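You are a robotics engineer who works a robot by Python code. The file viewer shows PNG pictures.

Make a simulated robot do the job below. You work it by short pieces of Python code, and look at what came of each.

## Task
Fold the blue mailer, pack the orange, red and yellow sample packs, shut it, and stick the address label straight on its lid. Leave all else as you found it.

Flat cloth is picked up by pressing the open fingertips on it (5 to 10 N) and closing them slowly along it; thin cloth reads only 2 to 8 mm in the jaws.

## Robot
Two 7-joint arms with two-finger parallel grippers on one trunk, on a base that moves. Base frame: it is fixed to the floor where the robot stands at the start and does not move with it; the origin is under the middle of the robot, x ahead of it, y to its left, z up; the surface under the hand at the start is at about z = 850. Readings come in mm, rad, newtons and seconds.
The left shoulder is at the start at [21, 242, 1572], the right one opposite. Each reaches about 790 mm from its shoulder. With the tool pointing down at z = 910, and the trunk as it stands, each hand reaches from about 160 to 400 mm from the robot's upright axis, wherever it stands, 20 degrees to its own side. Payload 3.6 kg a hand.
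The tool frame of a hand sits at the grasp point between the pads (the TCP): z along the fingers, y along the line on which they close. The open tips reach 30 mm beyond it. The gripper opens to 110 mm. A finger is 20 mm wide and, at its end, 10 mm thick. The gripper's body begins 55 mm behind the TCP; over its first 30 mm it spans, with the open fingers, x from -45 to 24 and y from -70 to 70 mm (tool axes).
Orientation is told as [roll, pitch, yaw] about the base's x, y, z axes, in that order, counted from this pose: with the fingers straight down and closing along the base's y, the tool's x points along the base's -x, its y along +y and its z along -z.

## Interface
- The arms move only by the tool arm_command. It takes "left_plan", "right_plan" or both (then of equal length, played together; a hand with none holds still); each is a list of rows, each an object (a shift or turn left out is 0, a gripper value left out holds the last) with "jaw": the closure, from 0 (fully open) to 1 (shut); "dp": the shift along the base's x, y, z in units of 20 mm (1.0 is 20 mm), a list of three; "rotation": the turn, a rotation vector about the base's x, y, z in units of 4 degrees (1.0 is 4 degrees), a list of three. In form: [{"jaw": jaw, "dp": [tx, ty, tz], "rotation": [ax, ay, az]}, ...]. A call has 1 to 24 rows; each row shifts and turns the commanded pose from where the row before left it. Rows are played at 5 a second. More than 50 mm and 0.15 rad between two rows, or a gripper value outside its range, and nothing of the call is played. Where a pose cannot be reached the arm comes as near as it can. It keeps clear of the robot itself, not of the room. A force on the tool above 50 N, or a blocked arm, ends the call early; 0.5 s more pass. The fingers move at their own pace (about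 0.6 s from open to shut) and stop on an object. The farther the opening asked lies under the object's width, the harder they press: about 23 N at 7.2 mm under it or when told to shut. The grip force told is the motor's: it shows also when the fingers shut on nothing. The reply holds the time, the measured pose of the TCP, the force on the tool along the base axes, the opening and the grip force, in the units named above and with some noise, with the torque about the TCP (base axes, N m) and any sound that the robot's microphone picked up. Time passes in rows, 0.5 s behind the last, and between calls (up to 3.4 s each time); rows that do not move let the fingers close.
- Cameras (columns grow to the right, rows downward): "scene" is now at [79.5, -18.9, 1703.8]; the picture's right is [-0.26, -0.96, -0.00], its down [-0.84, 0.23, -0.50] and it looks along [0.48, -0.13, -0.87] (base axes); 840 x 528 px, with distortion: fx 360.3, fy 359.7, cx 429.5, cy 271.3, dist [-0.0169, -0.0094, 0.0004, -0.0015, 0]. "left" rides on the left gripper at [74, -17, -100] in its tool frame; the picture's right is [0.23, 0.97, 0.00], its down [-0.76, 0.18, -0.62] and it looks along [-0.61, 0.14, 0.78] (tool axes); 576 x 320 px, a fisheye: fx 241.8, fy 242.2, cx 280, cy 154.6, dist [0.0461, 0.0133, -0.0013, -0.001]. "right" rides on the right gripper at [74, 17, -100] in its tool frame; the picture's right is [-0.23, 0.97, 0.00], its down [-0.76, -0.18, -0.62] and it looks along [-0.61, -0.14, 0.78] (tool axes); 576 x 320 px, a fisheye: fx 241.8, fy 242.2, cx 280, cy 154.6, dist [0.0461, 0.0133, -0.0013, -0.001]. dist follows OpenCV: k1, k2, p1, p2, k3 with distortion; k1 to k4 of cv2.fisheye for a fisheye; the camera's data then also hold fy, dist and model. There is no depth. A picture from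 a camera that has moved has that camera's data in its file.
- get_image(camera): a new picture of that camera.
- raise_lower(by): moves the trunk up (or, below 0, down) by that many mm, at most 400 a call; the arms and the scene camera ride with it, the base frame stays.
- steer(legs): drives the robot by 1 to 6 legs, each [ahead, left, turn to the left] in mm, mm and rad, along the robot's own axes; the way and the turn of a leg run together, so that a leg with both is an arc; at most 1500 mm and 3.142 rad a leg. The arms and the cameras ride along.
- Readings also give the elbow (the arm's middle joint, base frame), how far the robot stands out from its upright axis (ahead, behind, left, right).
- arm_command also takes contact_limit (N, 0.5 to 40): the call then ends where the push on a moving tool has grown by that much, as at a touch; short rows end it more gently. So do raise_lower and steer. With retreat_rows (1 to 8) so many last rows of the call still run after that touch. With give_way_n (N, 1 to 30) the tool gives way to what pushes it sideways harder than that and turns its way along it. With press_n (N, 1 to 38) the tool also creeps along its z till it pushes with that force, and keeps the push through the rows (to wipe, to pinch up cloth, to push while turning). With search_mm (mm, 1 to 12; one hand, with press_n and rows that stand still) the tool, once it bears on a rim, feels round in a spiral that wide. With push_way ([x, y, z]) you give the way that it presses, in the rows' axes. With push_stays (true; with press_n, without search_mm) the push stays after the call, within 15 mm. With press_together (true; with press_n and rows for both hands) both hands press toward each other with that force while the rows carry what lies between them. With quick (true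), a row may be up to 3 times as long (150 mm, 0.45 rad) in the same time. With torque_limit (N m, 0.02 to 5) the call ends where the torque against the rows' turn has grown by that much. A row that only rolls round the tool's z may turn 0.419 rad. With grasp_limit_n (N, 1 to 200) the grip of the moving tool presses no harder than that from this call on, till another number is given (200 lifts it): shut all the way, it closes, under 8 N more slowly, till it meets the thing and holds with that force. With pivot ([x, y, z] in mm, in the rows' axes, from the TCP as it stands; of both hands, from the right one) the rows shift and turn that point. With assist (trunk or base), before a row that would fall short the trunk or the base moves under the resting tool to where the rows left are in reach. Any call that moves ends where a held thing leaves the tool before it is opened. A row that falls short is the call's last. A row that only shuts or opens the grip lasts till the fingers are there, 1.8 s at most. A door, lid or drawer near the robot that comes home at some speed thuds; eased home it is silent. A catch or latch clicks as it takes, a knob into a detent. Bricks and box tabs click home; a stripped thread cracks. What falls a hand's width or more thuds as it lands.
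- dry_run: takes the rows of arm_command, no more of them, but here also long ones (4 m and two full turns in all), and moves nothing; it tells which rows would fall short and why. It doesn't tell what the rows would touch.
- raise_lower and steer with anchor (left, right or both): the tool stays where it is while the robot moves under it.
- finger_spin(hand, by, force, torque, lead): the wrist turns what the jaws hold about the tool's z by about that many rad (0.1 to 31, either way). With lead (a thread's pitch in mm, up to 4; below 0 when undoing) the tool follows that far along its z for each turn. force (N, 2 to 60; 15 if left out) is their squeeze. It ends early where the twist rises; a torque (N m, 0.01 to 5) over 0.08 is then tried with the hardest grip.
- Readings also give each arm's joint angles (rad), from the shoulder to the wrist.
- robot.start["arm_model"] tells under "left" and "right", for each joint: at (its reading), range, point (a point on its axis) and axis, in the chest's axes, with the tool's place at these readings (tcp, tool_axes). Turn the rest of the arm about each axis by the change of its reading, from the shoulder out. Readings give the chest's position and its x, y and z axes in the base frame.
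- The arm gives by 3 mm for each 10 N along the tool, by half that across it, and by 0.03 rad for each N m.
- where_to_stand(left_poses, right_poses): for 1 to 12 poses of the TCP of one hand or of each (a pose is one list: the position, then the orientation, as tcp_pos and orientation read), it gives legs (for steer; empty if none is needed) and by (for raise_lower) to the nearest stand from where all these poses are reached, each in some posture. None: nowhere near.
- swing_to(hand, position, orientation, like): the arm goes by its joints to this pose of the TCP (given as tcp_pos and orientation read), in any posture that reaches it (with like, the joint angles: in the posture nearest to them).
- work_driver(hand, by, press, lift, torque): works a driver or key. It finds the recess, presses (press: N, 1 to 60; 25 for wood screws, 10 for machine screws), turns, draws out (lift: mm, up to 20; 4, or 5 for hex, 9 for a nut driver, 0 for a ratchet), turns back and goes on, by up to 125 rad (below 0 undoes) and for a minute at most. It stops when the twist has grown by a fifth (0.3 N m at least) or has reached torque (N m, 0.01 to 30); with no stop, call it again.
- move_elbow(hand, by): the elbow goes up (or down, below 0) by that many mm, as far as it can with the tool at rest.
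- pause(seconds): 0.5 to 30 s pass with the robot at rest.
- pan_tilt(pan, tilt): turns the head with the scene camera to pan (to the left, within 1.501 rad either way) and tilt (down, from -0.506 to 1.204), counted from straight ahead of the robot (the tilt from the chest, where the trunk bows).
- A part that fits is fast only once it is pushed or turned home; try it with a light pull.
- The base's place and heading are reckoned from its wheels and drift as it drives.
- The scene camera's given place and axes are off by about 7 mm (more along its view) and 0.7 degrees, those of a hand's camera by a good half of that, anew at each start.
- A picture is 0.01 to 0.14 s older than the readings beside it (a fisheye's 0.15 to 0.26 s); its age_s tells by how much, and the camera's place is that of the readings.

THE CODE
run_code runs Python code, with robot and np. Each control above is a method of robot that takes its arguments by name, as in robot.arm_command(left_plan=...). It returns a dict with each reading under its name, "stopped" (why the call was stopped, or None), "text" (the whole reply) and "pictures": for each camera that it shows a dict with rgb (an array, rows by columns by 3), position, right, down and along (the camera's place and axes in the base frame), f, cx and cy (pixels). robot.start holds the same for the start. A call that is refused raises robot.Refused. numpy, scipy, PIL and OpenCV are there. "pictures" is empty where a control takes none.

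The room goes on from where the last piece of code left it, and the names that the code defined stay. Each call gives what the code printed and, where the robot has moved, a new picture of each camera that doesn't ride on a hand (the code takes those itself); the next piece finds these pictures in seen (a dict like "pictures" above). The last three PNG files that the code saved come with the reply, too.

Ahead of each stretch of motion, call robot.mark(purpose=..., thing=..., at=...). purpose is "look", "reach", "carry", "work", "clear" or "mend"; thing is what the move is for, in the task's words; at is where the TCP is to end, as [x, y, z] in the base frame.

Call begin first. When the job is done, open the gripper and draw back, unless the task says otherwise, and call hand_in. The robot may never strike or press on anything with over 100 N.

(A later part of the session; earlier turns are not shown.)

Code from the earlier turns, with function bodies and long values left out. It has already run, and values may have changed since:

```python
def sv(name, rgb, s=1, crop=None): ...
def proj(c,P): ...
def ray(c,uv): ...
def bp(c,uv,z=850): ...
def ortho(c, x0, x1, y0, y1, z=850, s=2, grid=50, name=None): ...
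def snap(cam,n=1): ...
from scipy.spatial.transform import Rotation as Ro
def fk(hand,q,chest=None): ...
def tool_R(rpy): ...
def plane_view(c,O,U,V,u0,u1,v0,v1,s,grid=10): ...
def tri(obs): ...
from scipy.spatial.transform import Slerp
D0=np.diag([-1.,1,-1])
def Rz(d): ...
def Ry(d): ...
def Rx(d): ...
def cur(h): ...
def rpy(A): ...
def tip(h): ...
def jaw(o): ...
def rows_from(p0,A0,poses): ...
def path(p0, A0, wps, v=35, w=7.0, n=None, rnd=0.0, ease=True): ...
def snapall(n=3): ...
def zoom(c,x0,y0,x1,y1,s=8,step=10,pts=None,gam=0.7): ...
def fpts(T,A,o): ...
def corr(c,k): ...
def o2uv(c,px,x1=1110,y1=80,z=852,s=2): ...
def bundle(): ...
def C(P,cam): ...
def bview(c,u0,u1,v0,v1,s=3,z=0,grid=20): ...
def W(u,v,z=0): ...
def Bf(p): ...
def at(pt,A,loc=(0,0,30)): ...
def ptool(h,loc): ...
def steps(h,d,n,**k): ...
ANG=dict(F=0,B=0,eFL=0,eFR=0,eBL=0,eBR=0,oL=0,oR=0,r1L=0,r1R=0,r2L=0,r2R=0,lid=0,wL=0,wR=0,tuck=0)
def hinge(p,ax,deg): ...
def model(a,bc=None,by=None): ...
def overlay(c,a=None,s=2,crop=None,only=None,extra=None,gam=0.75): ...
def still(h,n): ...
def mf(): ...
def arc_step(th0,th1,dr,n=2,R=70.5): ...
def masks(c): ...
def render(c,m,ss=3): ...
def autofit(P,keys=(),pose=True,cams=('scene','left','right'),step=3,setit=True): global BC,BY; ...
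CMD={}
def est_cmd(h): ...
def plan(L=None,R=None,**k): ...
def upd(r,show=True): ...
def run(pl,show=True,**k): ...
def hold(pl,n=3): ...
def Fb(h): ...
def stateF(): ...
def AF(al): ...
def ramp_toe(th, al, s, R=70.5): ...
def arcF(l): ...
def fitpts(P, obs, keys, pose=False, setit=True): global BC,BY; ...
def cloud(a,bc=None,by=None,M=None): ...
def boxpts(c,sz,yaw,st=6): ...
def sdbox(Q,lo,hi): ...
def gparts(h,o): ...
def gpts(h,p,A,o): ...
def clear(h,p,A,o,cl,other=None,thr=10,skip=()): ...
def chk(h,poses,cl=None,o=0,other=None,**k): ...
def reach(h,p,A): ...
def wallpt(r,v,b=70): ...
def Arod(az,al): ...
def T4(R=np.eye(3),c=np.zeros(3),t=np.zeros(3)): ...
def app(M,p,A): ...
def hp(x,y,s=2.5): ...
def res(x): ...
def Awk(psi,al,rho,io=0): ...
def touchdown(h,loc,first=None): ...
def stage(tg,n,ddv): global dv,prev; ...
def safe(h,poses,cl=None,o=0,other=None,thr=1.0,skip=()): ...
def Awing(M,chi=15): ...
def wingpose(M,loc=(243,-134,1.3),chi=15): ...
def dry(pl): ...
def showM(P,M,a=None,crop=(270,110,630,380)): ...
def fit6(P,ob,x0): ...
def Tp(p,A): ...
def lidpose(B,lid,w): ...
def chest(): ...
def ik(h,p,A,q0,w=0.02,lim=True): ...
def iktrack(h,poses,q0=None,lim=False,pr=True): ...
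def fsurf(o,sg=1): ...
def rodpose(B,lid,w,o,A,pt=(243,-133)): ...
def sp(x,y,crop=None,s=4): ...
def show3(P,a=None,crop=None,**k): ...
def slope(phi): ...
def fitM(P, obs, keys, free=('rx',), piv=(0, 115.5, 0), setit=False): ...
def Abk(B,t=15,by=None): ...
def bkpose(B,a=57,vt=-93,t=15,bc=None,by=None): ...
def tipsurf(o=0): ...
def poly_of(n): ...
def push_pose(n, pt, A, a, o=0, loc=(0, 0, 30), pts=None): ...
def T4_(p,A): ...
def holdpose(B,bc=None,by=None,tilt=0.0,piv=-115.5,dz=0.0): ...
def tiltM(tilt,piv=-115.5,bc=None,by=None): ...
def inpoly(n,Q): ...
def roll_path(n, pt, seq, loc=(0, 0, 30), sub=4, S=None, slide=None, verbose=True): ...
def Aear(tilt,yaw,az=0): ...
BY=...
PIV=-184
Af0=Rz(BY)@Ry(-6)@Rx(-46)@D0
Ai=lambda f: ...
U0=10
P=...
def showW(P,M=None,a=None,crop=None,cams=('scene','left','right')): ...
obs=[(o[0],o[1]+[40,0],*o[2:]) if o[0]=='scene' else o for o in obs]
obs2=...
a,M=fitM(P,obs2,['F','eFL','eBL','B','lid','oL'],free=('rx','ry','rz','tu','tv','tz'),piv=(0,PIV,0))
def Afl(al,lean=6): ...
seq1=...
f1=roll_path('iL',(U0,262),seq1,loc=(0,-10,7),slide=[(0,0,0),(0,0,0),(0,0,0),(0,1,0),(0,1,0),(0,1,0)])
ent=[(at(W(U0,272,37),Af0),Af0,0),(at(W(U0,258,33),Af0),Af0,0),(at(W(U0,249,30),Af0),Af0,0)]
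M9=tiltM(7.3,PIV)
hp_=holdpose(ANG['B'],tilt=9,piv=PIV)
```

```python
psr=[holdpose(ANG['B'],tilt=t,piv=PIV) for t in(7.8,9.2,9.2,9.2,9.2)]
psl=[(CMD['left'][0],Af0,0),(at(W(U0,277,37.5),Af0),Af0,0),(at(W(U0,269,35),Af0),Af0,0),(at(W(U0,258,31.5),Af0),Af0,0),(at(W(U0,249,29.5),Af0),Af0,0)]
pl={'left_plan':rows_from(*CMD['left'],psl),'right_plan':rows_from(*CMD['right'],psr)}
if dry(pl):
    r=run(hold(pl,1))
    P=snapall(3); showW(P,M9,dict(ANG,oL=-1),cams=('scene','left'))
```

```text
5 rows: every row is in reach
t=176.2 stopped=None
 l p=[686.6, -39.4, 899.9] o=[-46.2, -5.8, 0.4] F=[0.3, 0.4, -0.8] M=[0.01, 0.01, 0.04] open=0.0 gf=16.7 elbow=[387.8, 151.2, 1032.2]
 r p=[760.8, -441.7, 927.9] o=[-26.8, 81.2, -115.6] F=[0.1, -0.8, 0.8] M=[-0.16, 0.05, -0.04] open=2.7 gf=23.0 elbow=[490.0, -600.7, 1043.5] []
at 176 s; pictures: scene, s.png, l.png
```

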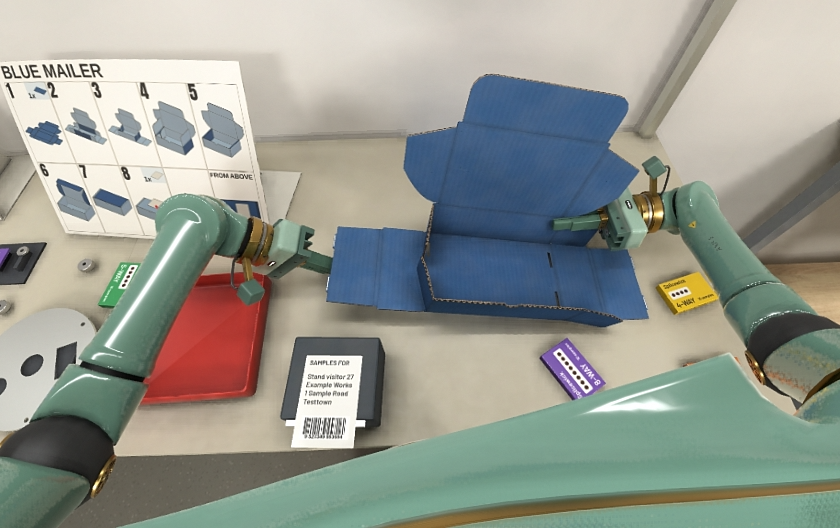

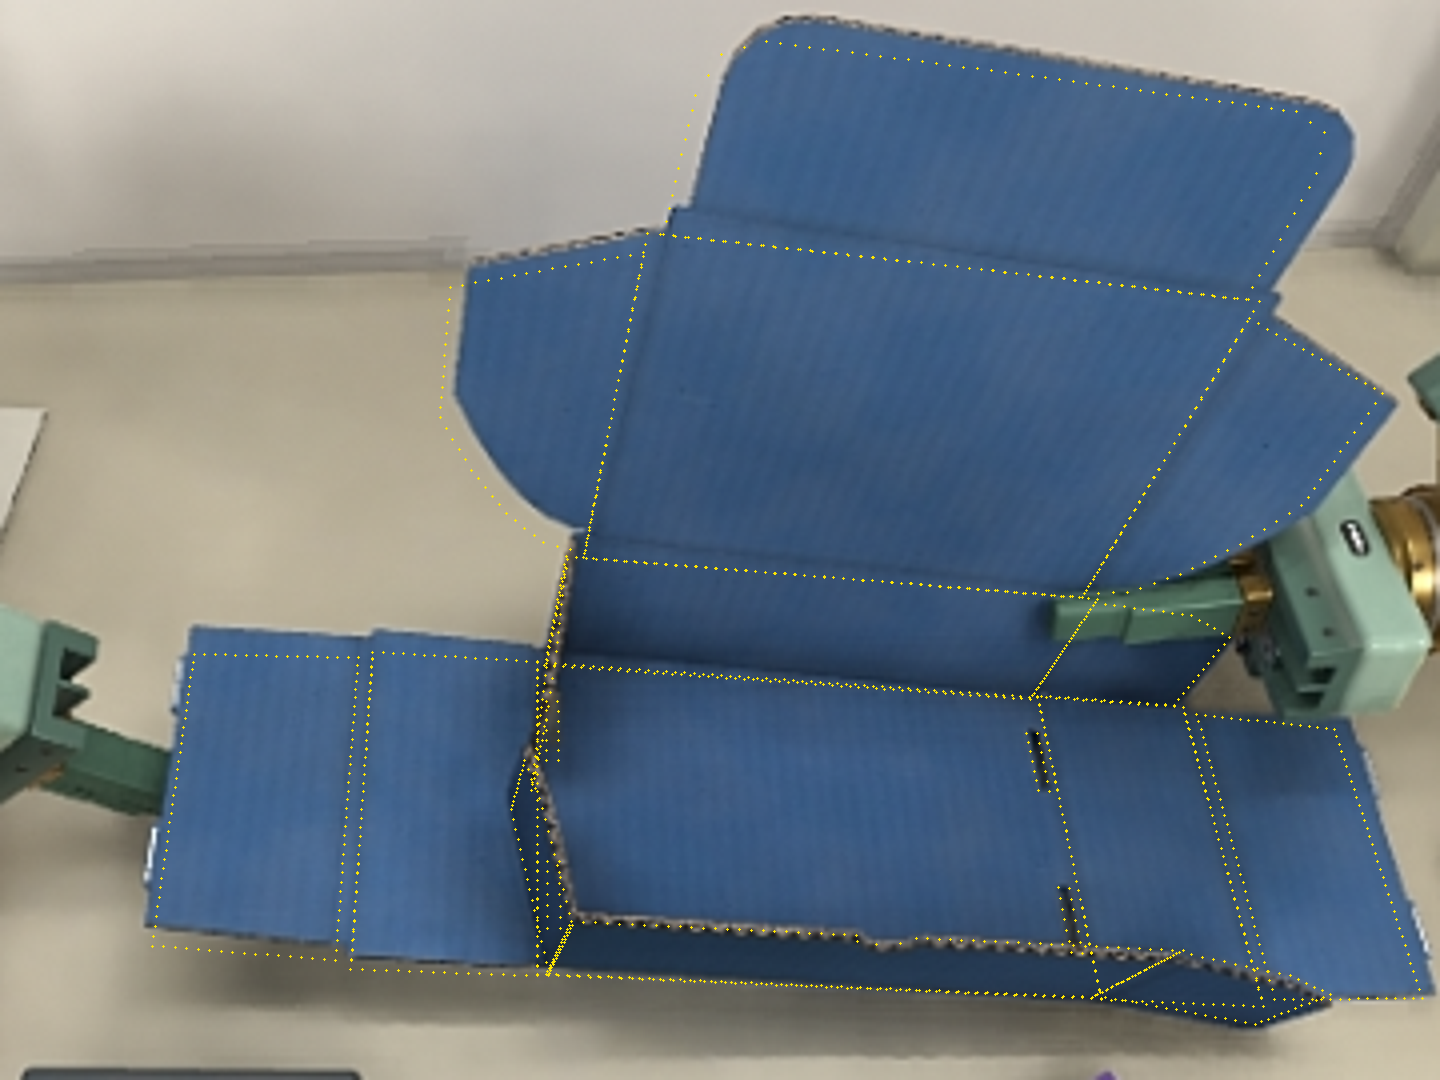

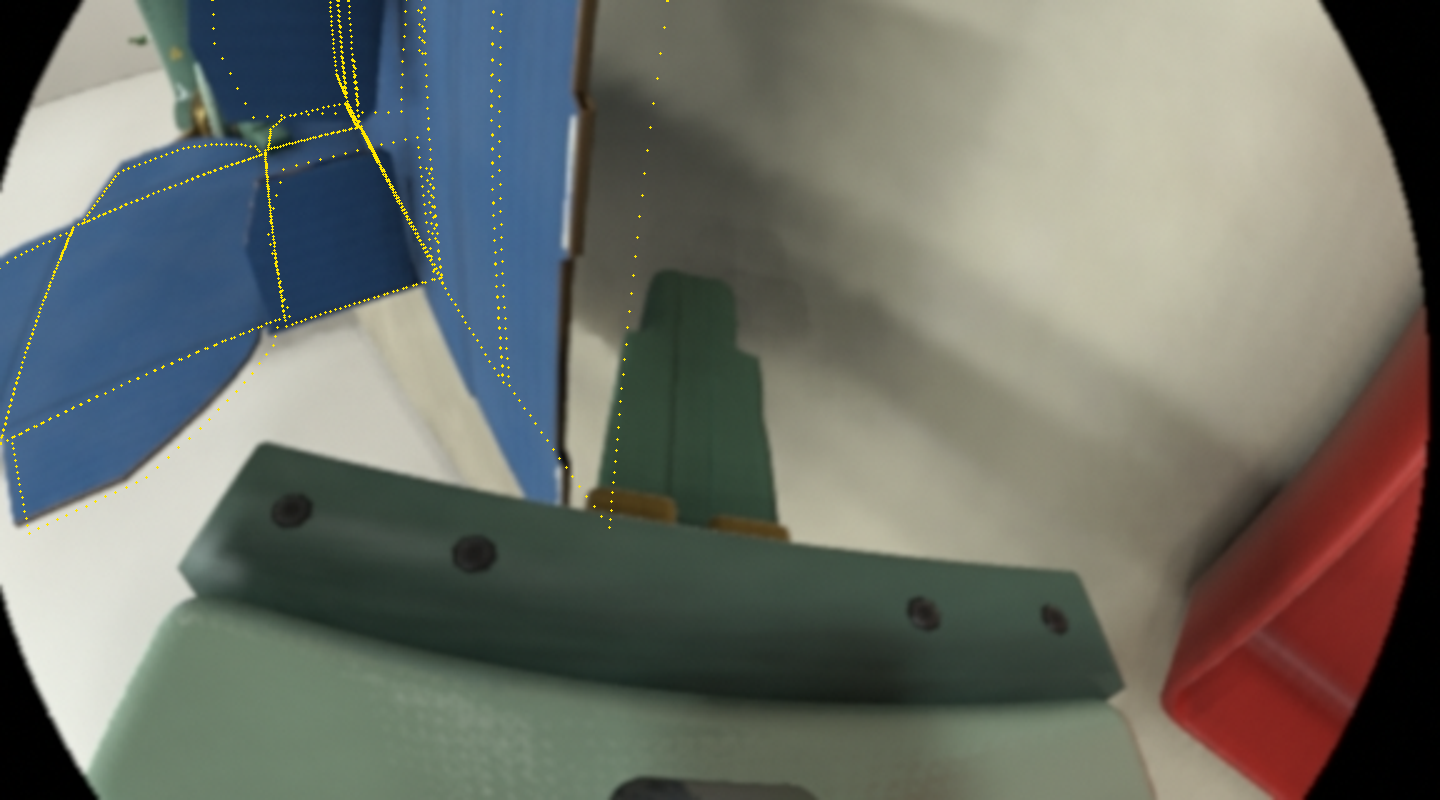

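```python
psr=[holdpose(ANG['B'],tilt=t,piv=PIV) for t in(7.5,4.8,2.0,0.2)]+[holdpose(ANG['B'],tilt=-1.0,piv=-125,dz=-0.6)]
pl0=path(*CMD['left'],[f1[0][:3]],n=5)
pl1=path(*f1[0][:2],[o[:3] for o in f1[1:4]],v=17)
psl=pl0+pl1; psr+=[psr[-1]]*len(pl1)
pl={'left_plan':rows_from(*CMD['left'],psl),'right_plan':rows_from(*CMD['right'],psr)}
if dry(pl):
    robot.mark(purpose="work",thing="blue mailer left side wall",at=f1[-1][0].round().tolist())
    r=run(hold(pl,1)); ANG.update(f1[3][3])
    P=snapall(3); showW(P)
```

```text
11 rows: every row is in reach
t=178.7 stopped=None
 l p=[688.6, -90.6, 964.6] o=[-45.9, -6.3, 0.3] F=[-0.4, 0.3, -1.2] M=[0.03, -0.01, 0.0] open=0.0 gf=16.4 elbow=[408.7, 144.5, 1037.9]
 r p=[759.7, -428.9, 919.2] o=[-12.2, 72.0, -101.6] F=[0.9, -1.3, 1.2] M=[0.26, 0.09, -0.06] open=2.7 gf=23.2 elbow=[481.2, -606.1, 1044.0] []
at 179 s; pictures: scene, s.png, l.png, r.png
```

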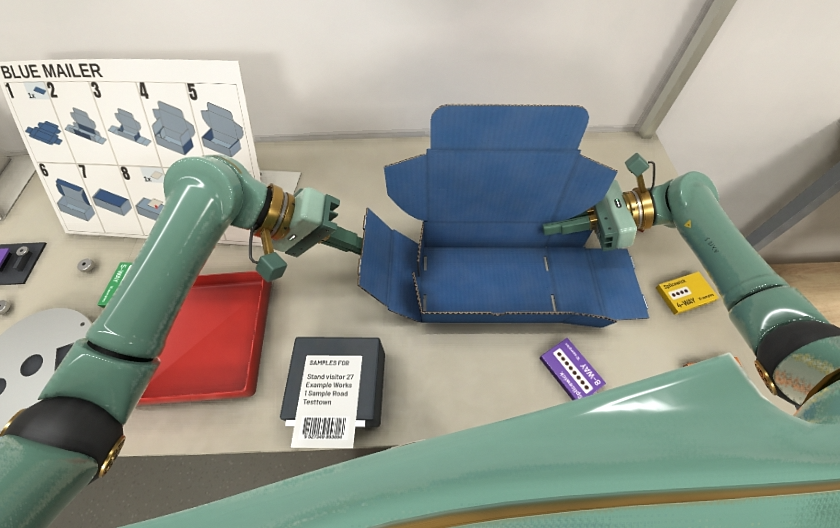

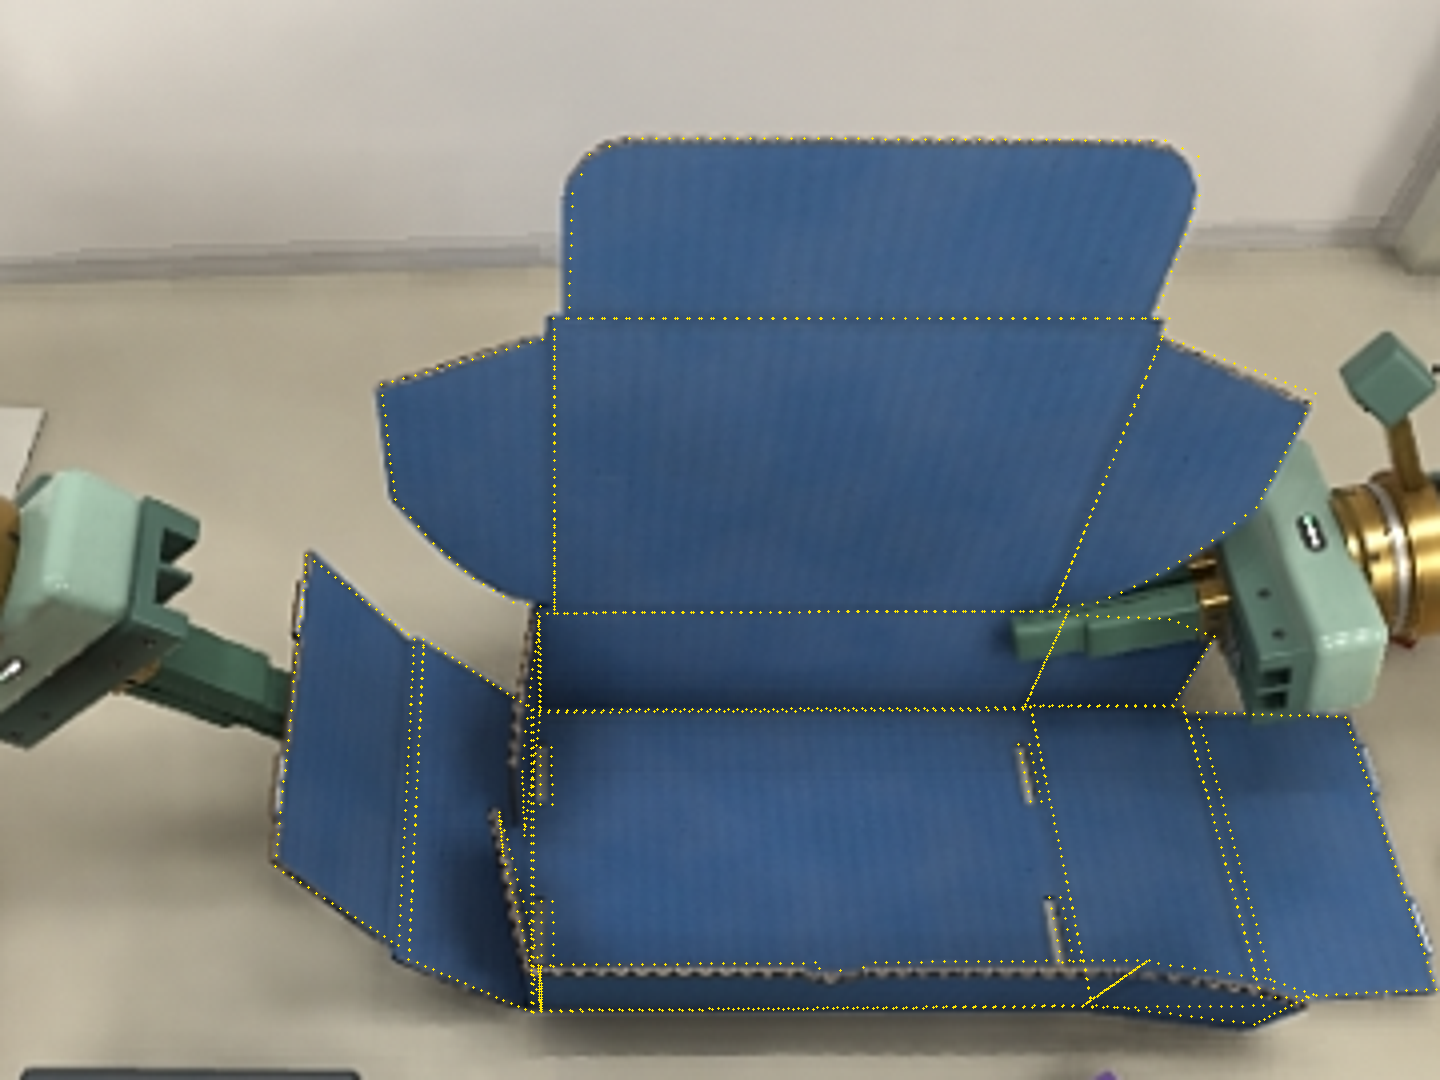

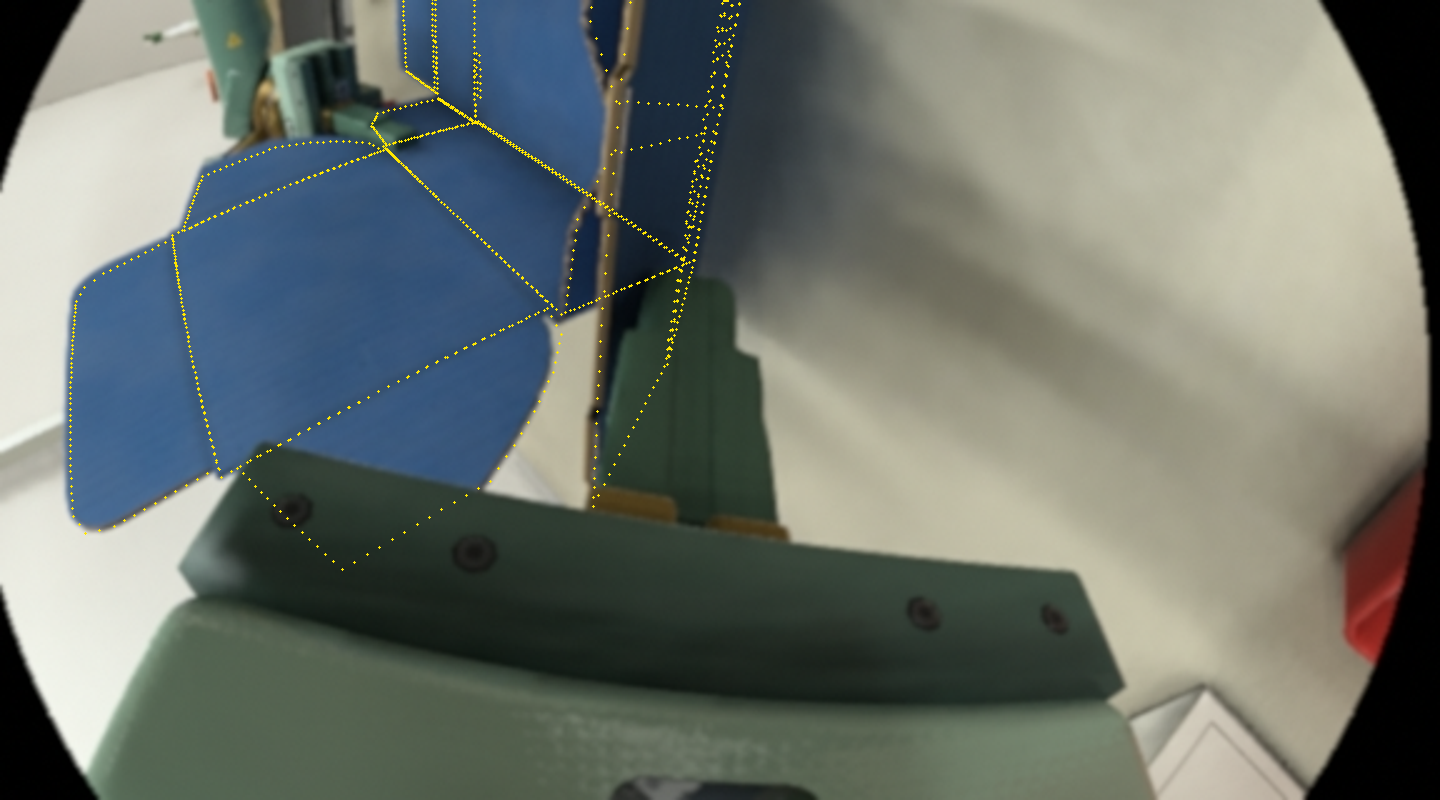

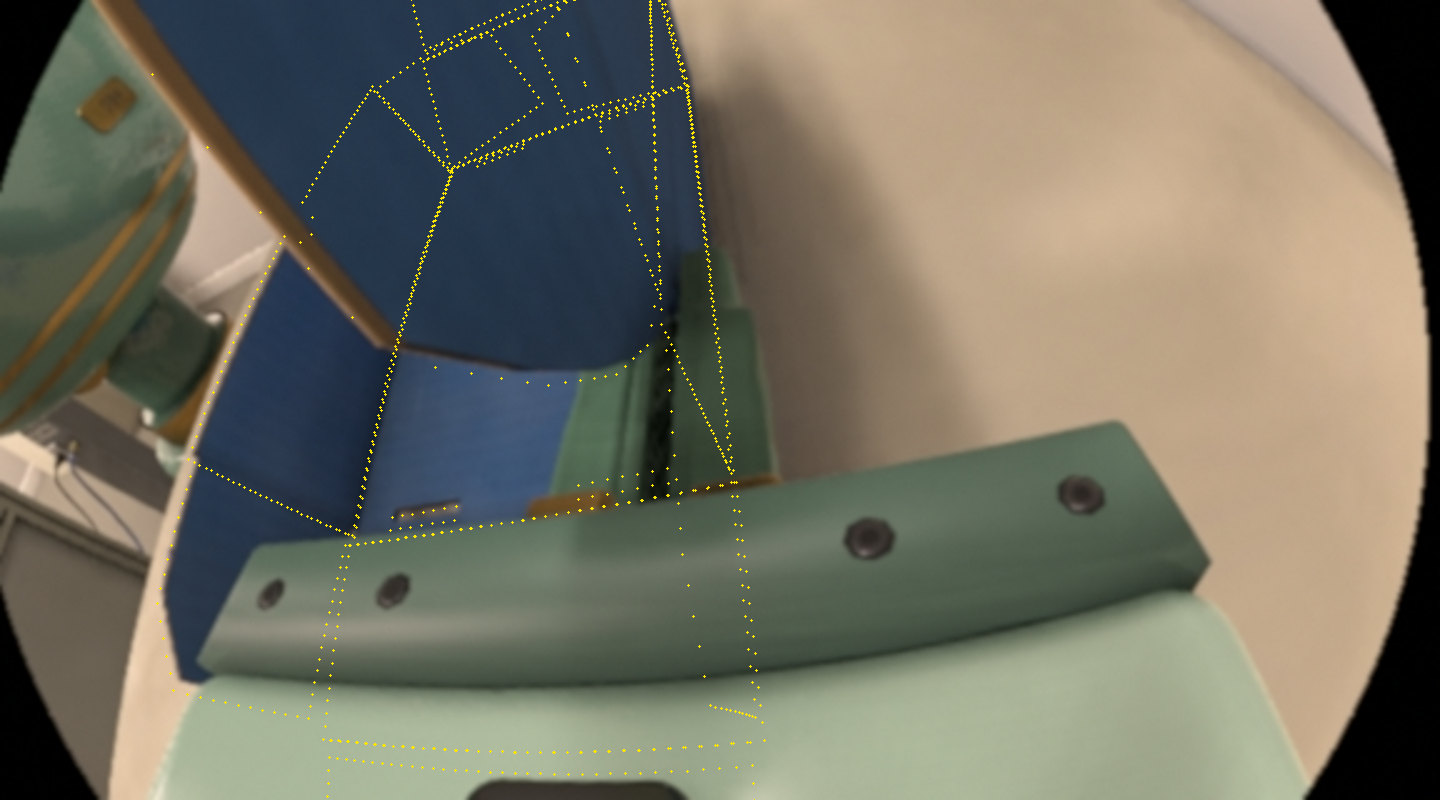

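```python
ANG['F']=79.5
SL=fsurf(0,-1)
tab=[(50,4,4,44,0),(63,4,4,46,0),(76,4,4,50,0),(88,4,4,56,0),(91,16,12,60,0),(91,38,8,67,0),(91,58,7,76,20),(91,78,7,86,46),(90,93,7,90,66),(90,108,8,90,64),(90,108,26,90,57),(90,104,45,90,47),(90,98,64,90,35),(90,93,78,90,25)]
def Afl2(al): return Afl(al,lean=6 if al<60 else 6+ (al-60)*0.1)
seq=[(dict(oL=o,r1L=r1,r2L=r2,eFL=max(76.5,min(90,o)),eBL=max(82,min(90,o))),Afl2(al)) for o,r1,r2,al,op in tab]
cpt=Bf(ptool('left',(0,-10,30))); print(cpt)
sl_=[(0,3,0),(0,3,0),(0,2,0)]+[(0,-0.5,0)]*10
f2=roll_path('iL',(U0+2,240.5),seq,loc=(0,-10,30),S=SL,slide=sl_)
f2=[(o[0]+o[1]@[0,t[4]/2,0],o[1],t[4],o[3]) for o,t in zip(f2,tab)]
for o in f2: print(o[2],'lead pad',Bf(o[0]+o[1]@[0,-o[2]/2,30]).round(1),'trail pad',Bf(o[0]+o[1]@[0,o[2]/2,30]).round(1),round(reach('left',o[0],o[1])))
chk('left',[o[:3] for o in f2],[cloud(o[3]) for o in f2],thr=8,skip=[('f-','iL'),('t-','iL')])
print(np.linalg.norm(f2[0][0]-CMD['left'][0]))
```

```text
[ 11.52892116 190.10430435 100.68365053]
{'oL': 50, 'r1L': 4, 'r2L': 4, 'eFL': 76, 'eBL': 82} tip [ 13. 199.  93.] q [ 22. 241.] c [-10. -10.  30.]
{'oL': 63, 'r1L': 4, 'r2L': 4, 'eFL': 76, 'eBL': 82} tip [ 13. 176. 111.] q [ 21. 244.] c [ -9. -10.  30.]
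{'oL': 76, 'r1L': 4, 'r2L': 4, 'eFL': 76, 'eBL': 82} tip [ 13. 149. 124.] q [ 16. 247.] c [ -4. -10.  30.]
{'oL': 88, 'r1L': 4, 'r2L': 4, 'eFL': 88, 'eBL': 88} tip [ 13. 122. 129.] q [  8. 248.] c [  4. -10.  30.]
{'oL': 91, 'r1L': 16, 'r2L': 12, 'eFL': 90, 'eBL': 90} tip [ 13.  97. 123.] q [  3. 247.] c [  9. -10.  30.]
{'oL': 91, 'r1L': 38, 'r2L': 8, 'eFL': 90, 'eBL': 90} tip [ 12.  82. 113.] q [  2. 246.] c [ 10. -10.  30.]
{'oL': 91, 'r1L': 58, 'r2L': 7, 'eFL': 90, 'eBL': 90} tip [12. 71. 99.] q [  2. 246.] c [ 10. -10.  30.]
{'oL': 91, 'r1L': 78, 'r2L': 7, 'eFL': 90, 'eBL': 90} tip [12. 66. 81.] q [  2. 240.] c [10. -5. 30.]
{'oL': 90, 'r1L': 93, 'r2L': 7, 'eFL': 90, 'eBL': 90} tip [12. 68. 69.] q [  2. 235.] c [10.  0. 30.]
{'oL': 90, 'r1L': 108, 'r2L': 8, 'eFL': 90, 'eBL': 90} tip [12. 72. 57.] q [  2. 234.] c [10.  0. 30.]
{'oL': 90, 'r1L': 108, 'r2L': 26, 'eFL': 90, 'eBL': 90} tip [12. 79. 46.] q [  2. 234.] c [10.  0. 30.]
{'oL': 90, 'r1L': 104, 'r2L': 45, 'eFL': 90, 'eBL': 90} tip [12. 87. 40.] q [  2. 233.] c [10.  0. 30.]
{'oL': 90, 'r1L': 98, 'r2L': 64, 'eFL': 90, 'eBL': 90} tip [12. 95. 37.] q [  4. 233.] c [ 9.  0. 30.]
{'oL': 90, 'r1L': 93, 'r2L': 78, 'eFL': 90, 'eBL': 90} tip [ 12. 101.  36.] q [  5. 232.] c [ 7.  0. 30.]
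0 lead pad [ 12.8 199.2  93.4] trail pad [ 12.8 199.2  93.4] 465
0 lead pad [ 12.7 176.  111.2] trail pad [ 12.7 176.  111.2] 455
0 lead pad [ 12.7 149.1 123.7] trail pad [ 12.7 149.1 123.7] 449
0 lead pad [ 12.6 122.3 129.1] trail pad [ 12.6 122.3 129.1] 449
0 lead pad [ 12.5  96.7 123.2] trail pad [ 12.5  96.7 123.2] 457
0 lead pad [ 12.4  82.  113.1] trail pad [ 12.4  82.  113.1] 466
20 lead pad [12.3 71.3 98.6] trail pad [12.9 90.7 93.8] 478
46 lead pad [12.1 66.2 80.9] trail pad [ 12.5 112.1  77.7] 490
66 lead pad [12.  67.9 69.3] trail pad [ 12.  133.9  69.3] 493
64 lead pad [12.  71.8 56.7] trail pad [ 12.  135.8  56.7] 496
57 lead pad [12.  79.1 46.1] trail pad [ 12.  136.1  46.1] 497
47 lead pad [12.  87.3 39.9] trail pad [ 12.  134.3  39.9] 498
35 lead pad [12.  95.4 36.8] trail pad [ 12.  130.4  36.8] 498
25 lead pad [ 12.  101.5  36.1] trail pad [ 12.  126.5  36.1] 498
  left 4 ['f+/iL 7']
  left 5 ['f+/iL 5']
  left 6 ['f+/iL 7']
  left 7 ['f+/oL 3', 'f+/rL 2', 'f+/iL 4']
1.7457804095651972
at 179 s; pictures: none, as the robot has not moved
```

```python
ops=[0,0,0,0,0,14,38,58,60,51,41,32,23.5,17.5]
f2=roll_path('iL',(U0+2,240.5),seq,loc=(0,-10,30),S=SL,slide=sl_,verbose=False)
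f2=[(o[0]+o[1]@[0,op/2,0],o[1],op,o[3]) for o,op in zip(f2,ops)]
pl=plan(L=[o[:3] for o in f2[1:5]]+[(f2[5][0]-f2[5][1]@[0,7,0],f2[5][1],0)],v=15)
if dry(pl):
    r=run(hold(pl,2)); ANG.update(f2[5][3])
    P=snapall(3); showW(P)
```

```text
11 rows: every row is in reach
t=181.4 stopped=None
 l p=[688.8, -214.3, 991.4] o=[-22.6, -6.6, 0.2] F=[-0.78, 2.31, 0.34] M=[0.03, 0.01, -0.01] open=0.0 gf=16.4 elbow=[488.2, 66.3, 1077.6]
 r p=[759.6, -428.2, 918.4] o=[-12.4, 72.0, -101.6] F=[1.2, -2.54, 0.8] M=[0.28, 0.05, 0.04] open=2.7 gf=23.5 elbow=[479.5, -610.7, 1046.4] []
at 181 s; pictures: scene, s.png, l.png, r.png
```

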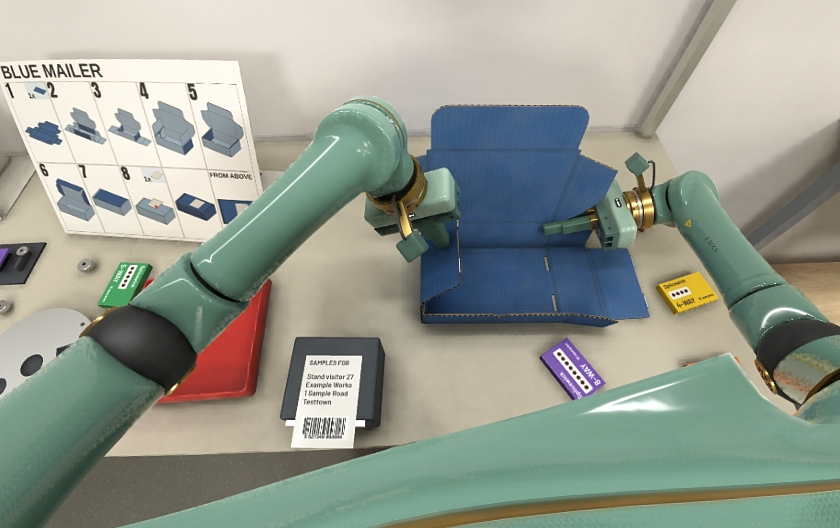

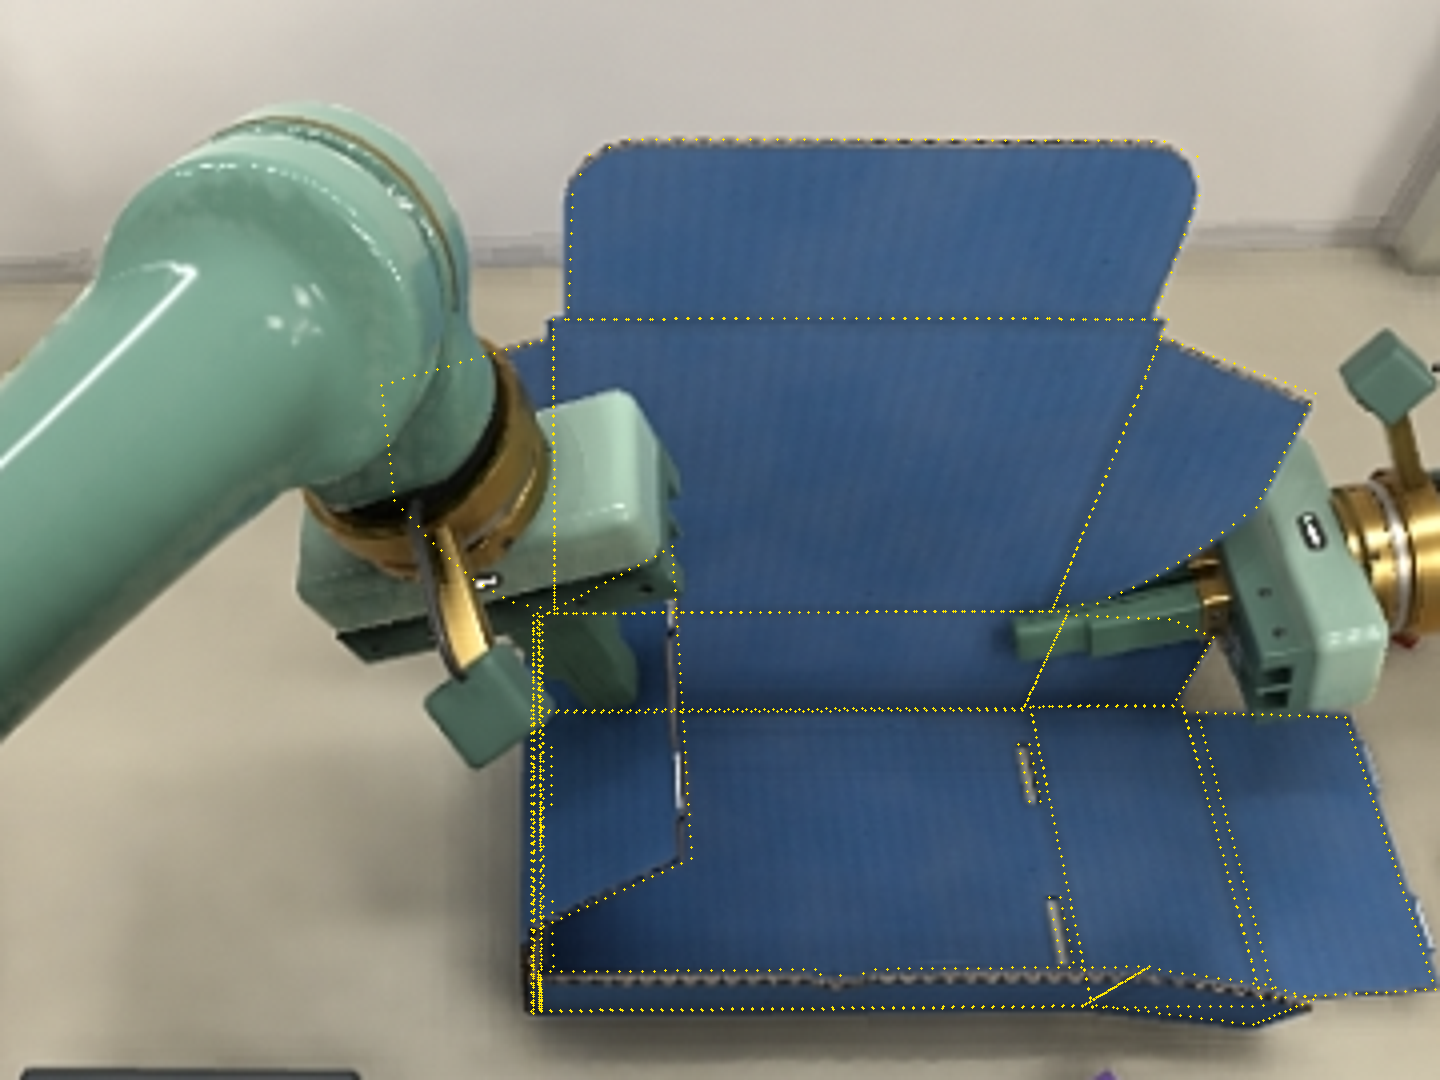

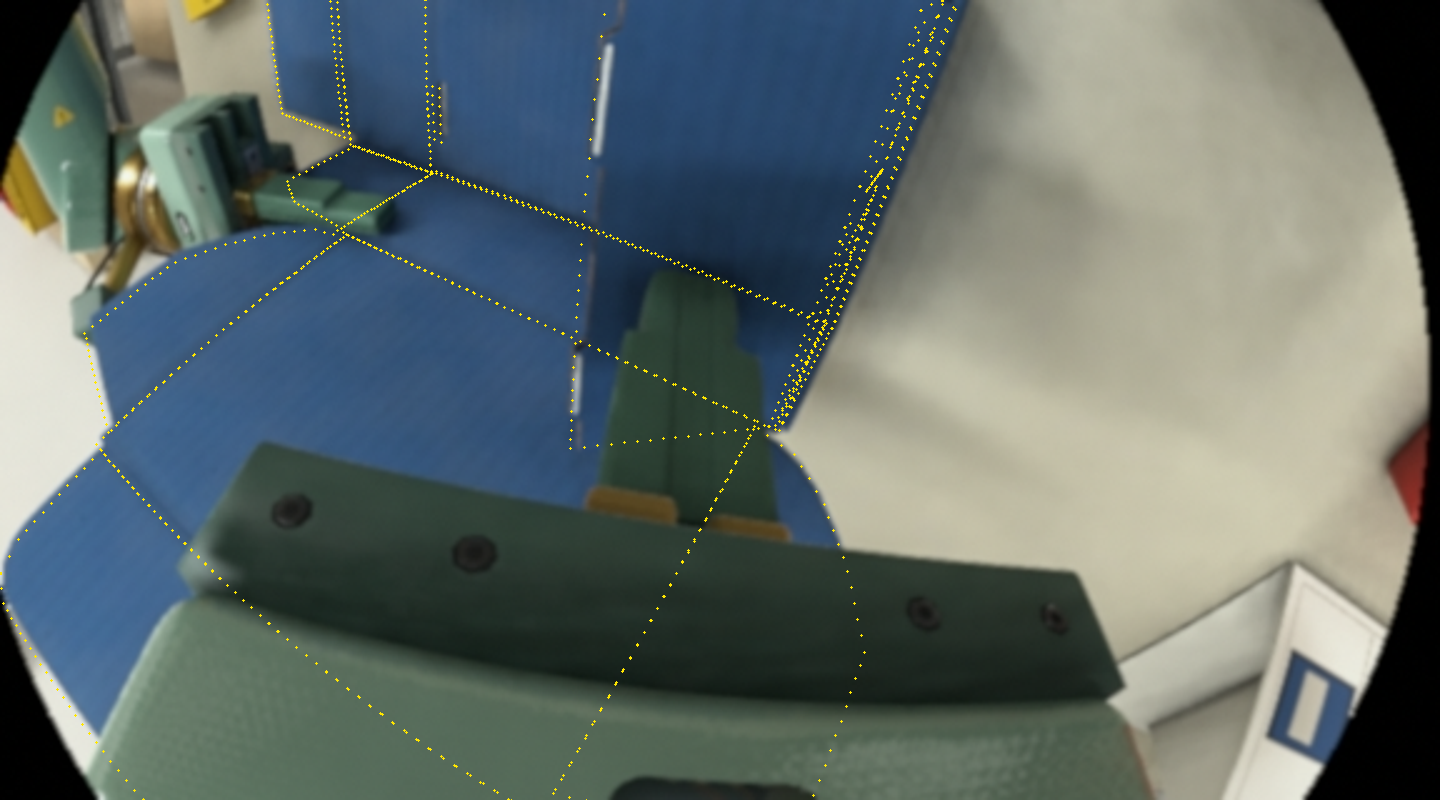

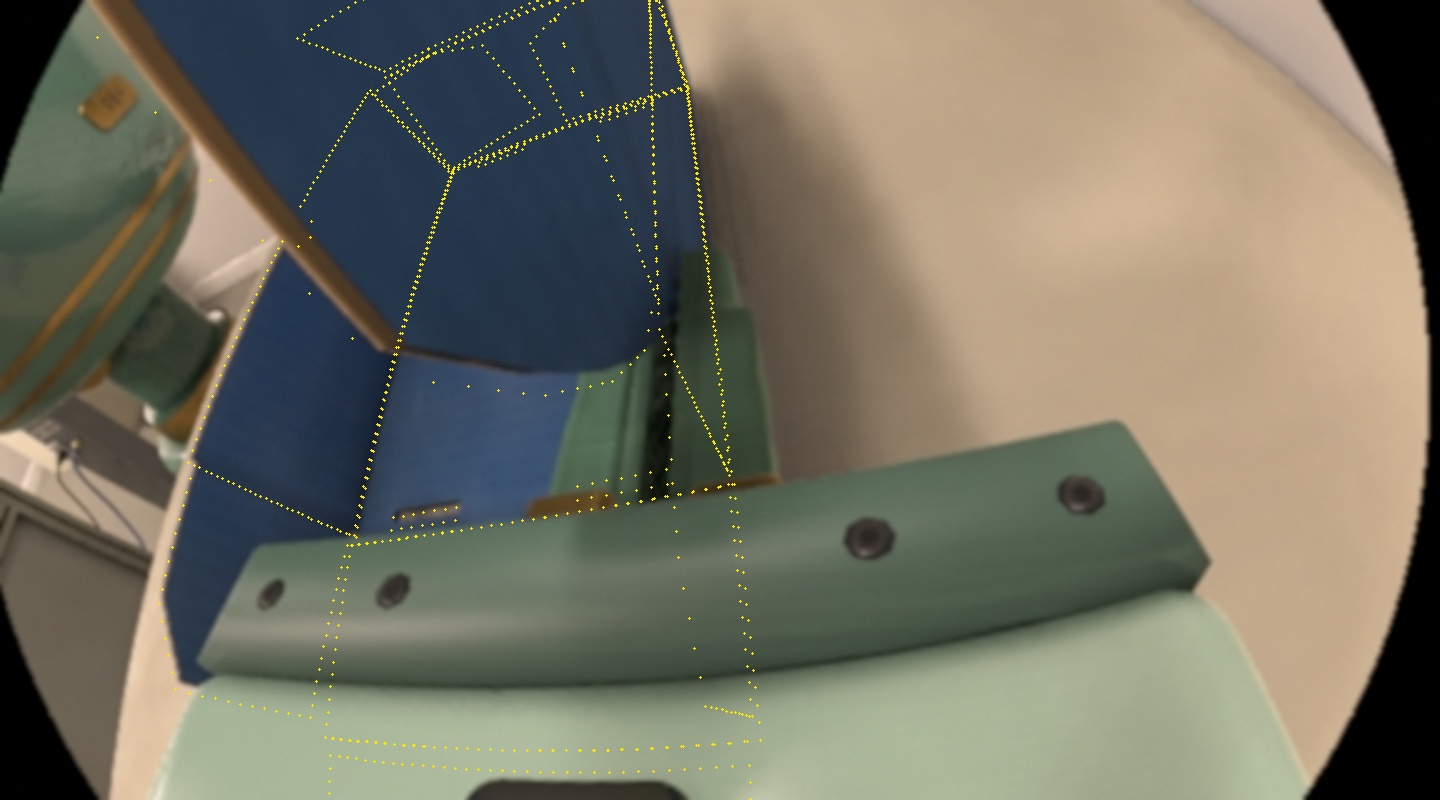

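```python
ANG['F']=76.5
def mid(a,b,op):
    A=Slerp([0,1],Ro.from_matrix([a[1],b[1]]))([0.5])[0].as_matrix()
    lead=lambda o:o[0]+o[1]@[0,-o[2]/2,30]
    return (at((lead(a)+lead(b))/2,A,(0,-op/2,30)),A,op)
s5=(f2[5][0]-f2[5][1]@[0,7,0],f2[5][1],0)
def relead(o,op): return (o[0]+o[1]@[0,(op-o[2])/2,0],o[1],op)
ps=[mid(s5,f2[6],12),relead(f2[6],26),mid(f2[6],f2[7],42),relead(f2[7],56),relead(f2[8],60)]
pl={'left_plan':rows_from(*CMD['left'],ps)}
print([round(np.linalg.norm(r['rotation'])*4,1) for r in pl['left_plan']])
if dry(pl):
    r=run(hold(pl,2)); ANG.update(f2[8][3],F=76.5)
    P=snapall(3); showW(P); print(Bf(ptool('left',(0,-30,30))))
```

```text
[np.float64(4.5), np.float64(4.5), np.float64(5.0), np.float64(5.0), np.float64(4.0)]
5 rows: every row is in reach
t=182.9 stopped=None
 l p=[684.7, -212.1, 950.9] o=[-0.2, -8.9, 0.2] F=[0.71, -2.52, 2.66] M=[-0.13, -0.02, 0.02] open=60.6 gf=1.7 elbow=[504.3, 28.8, 1097.5]
 r p=[760.1, -427.6, 917.9] o=[-12.5, 72.0, -101.9] F=[-0.4, 0.76, 1.48] M=[0.27, 0.09, 0.04] open=2.7 gf=23.1 elbow=[482.5, -610.3, 1041.1] []
[10.00504872 67.0017191  71.07845227]
at 183 s; pictures: scene, s.png, l.png, r.png
```

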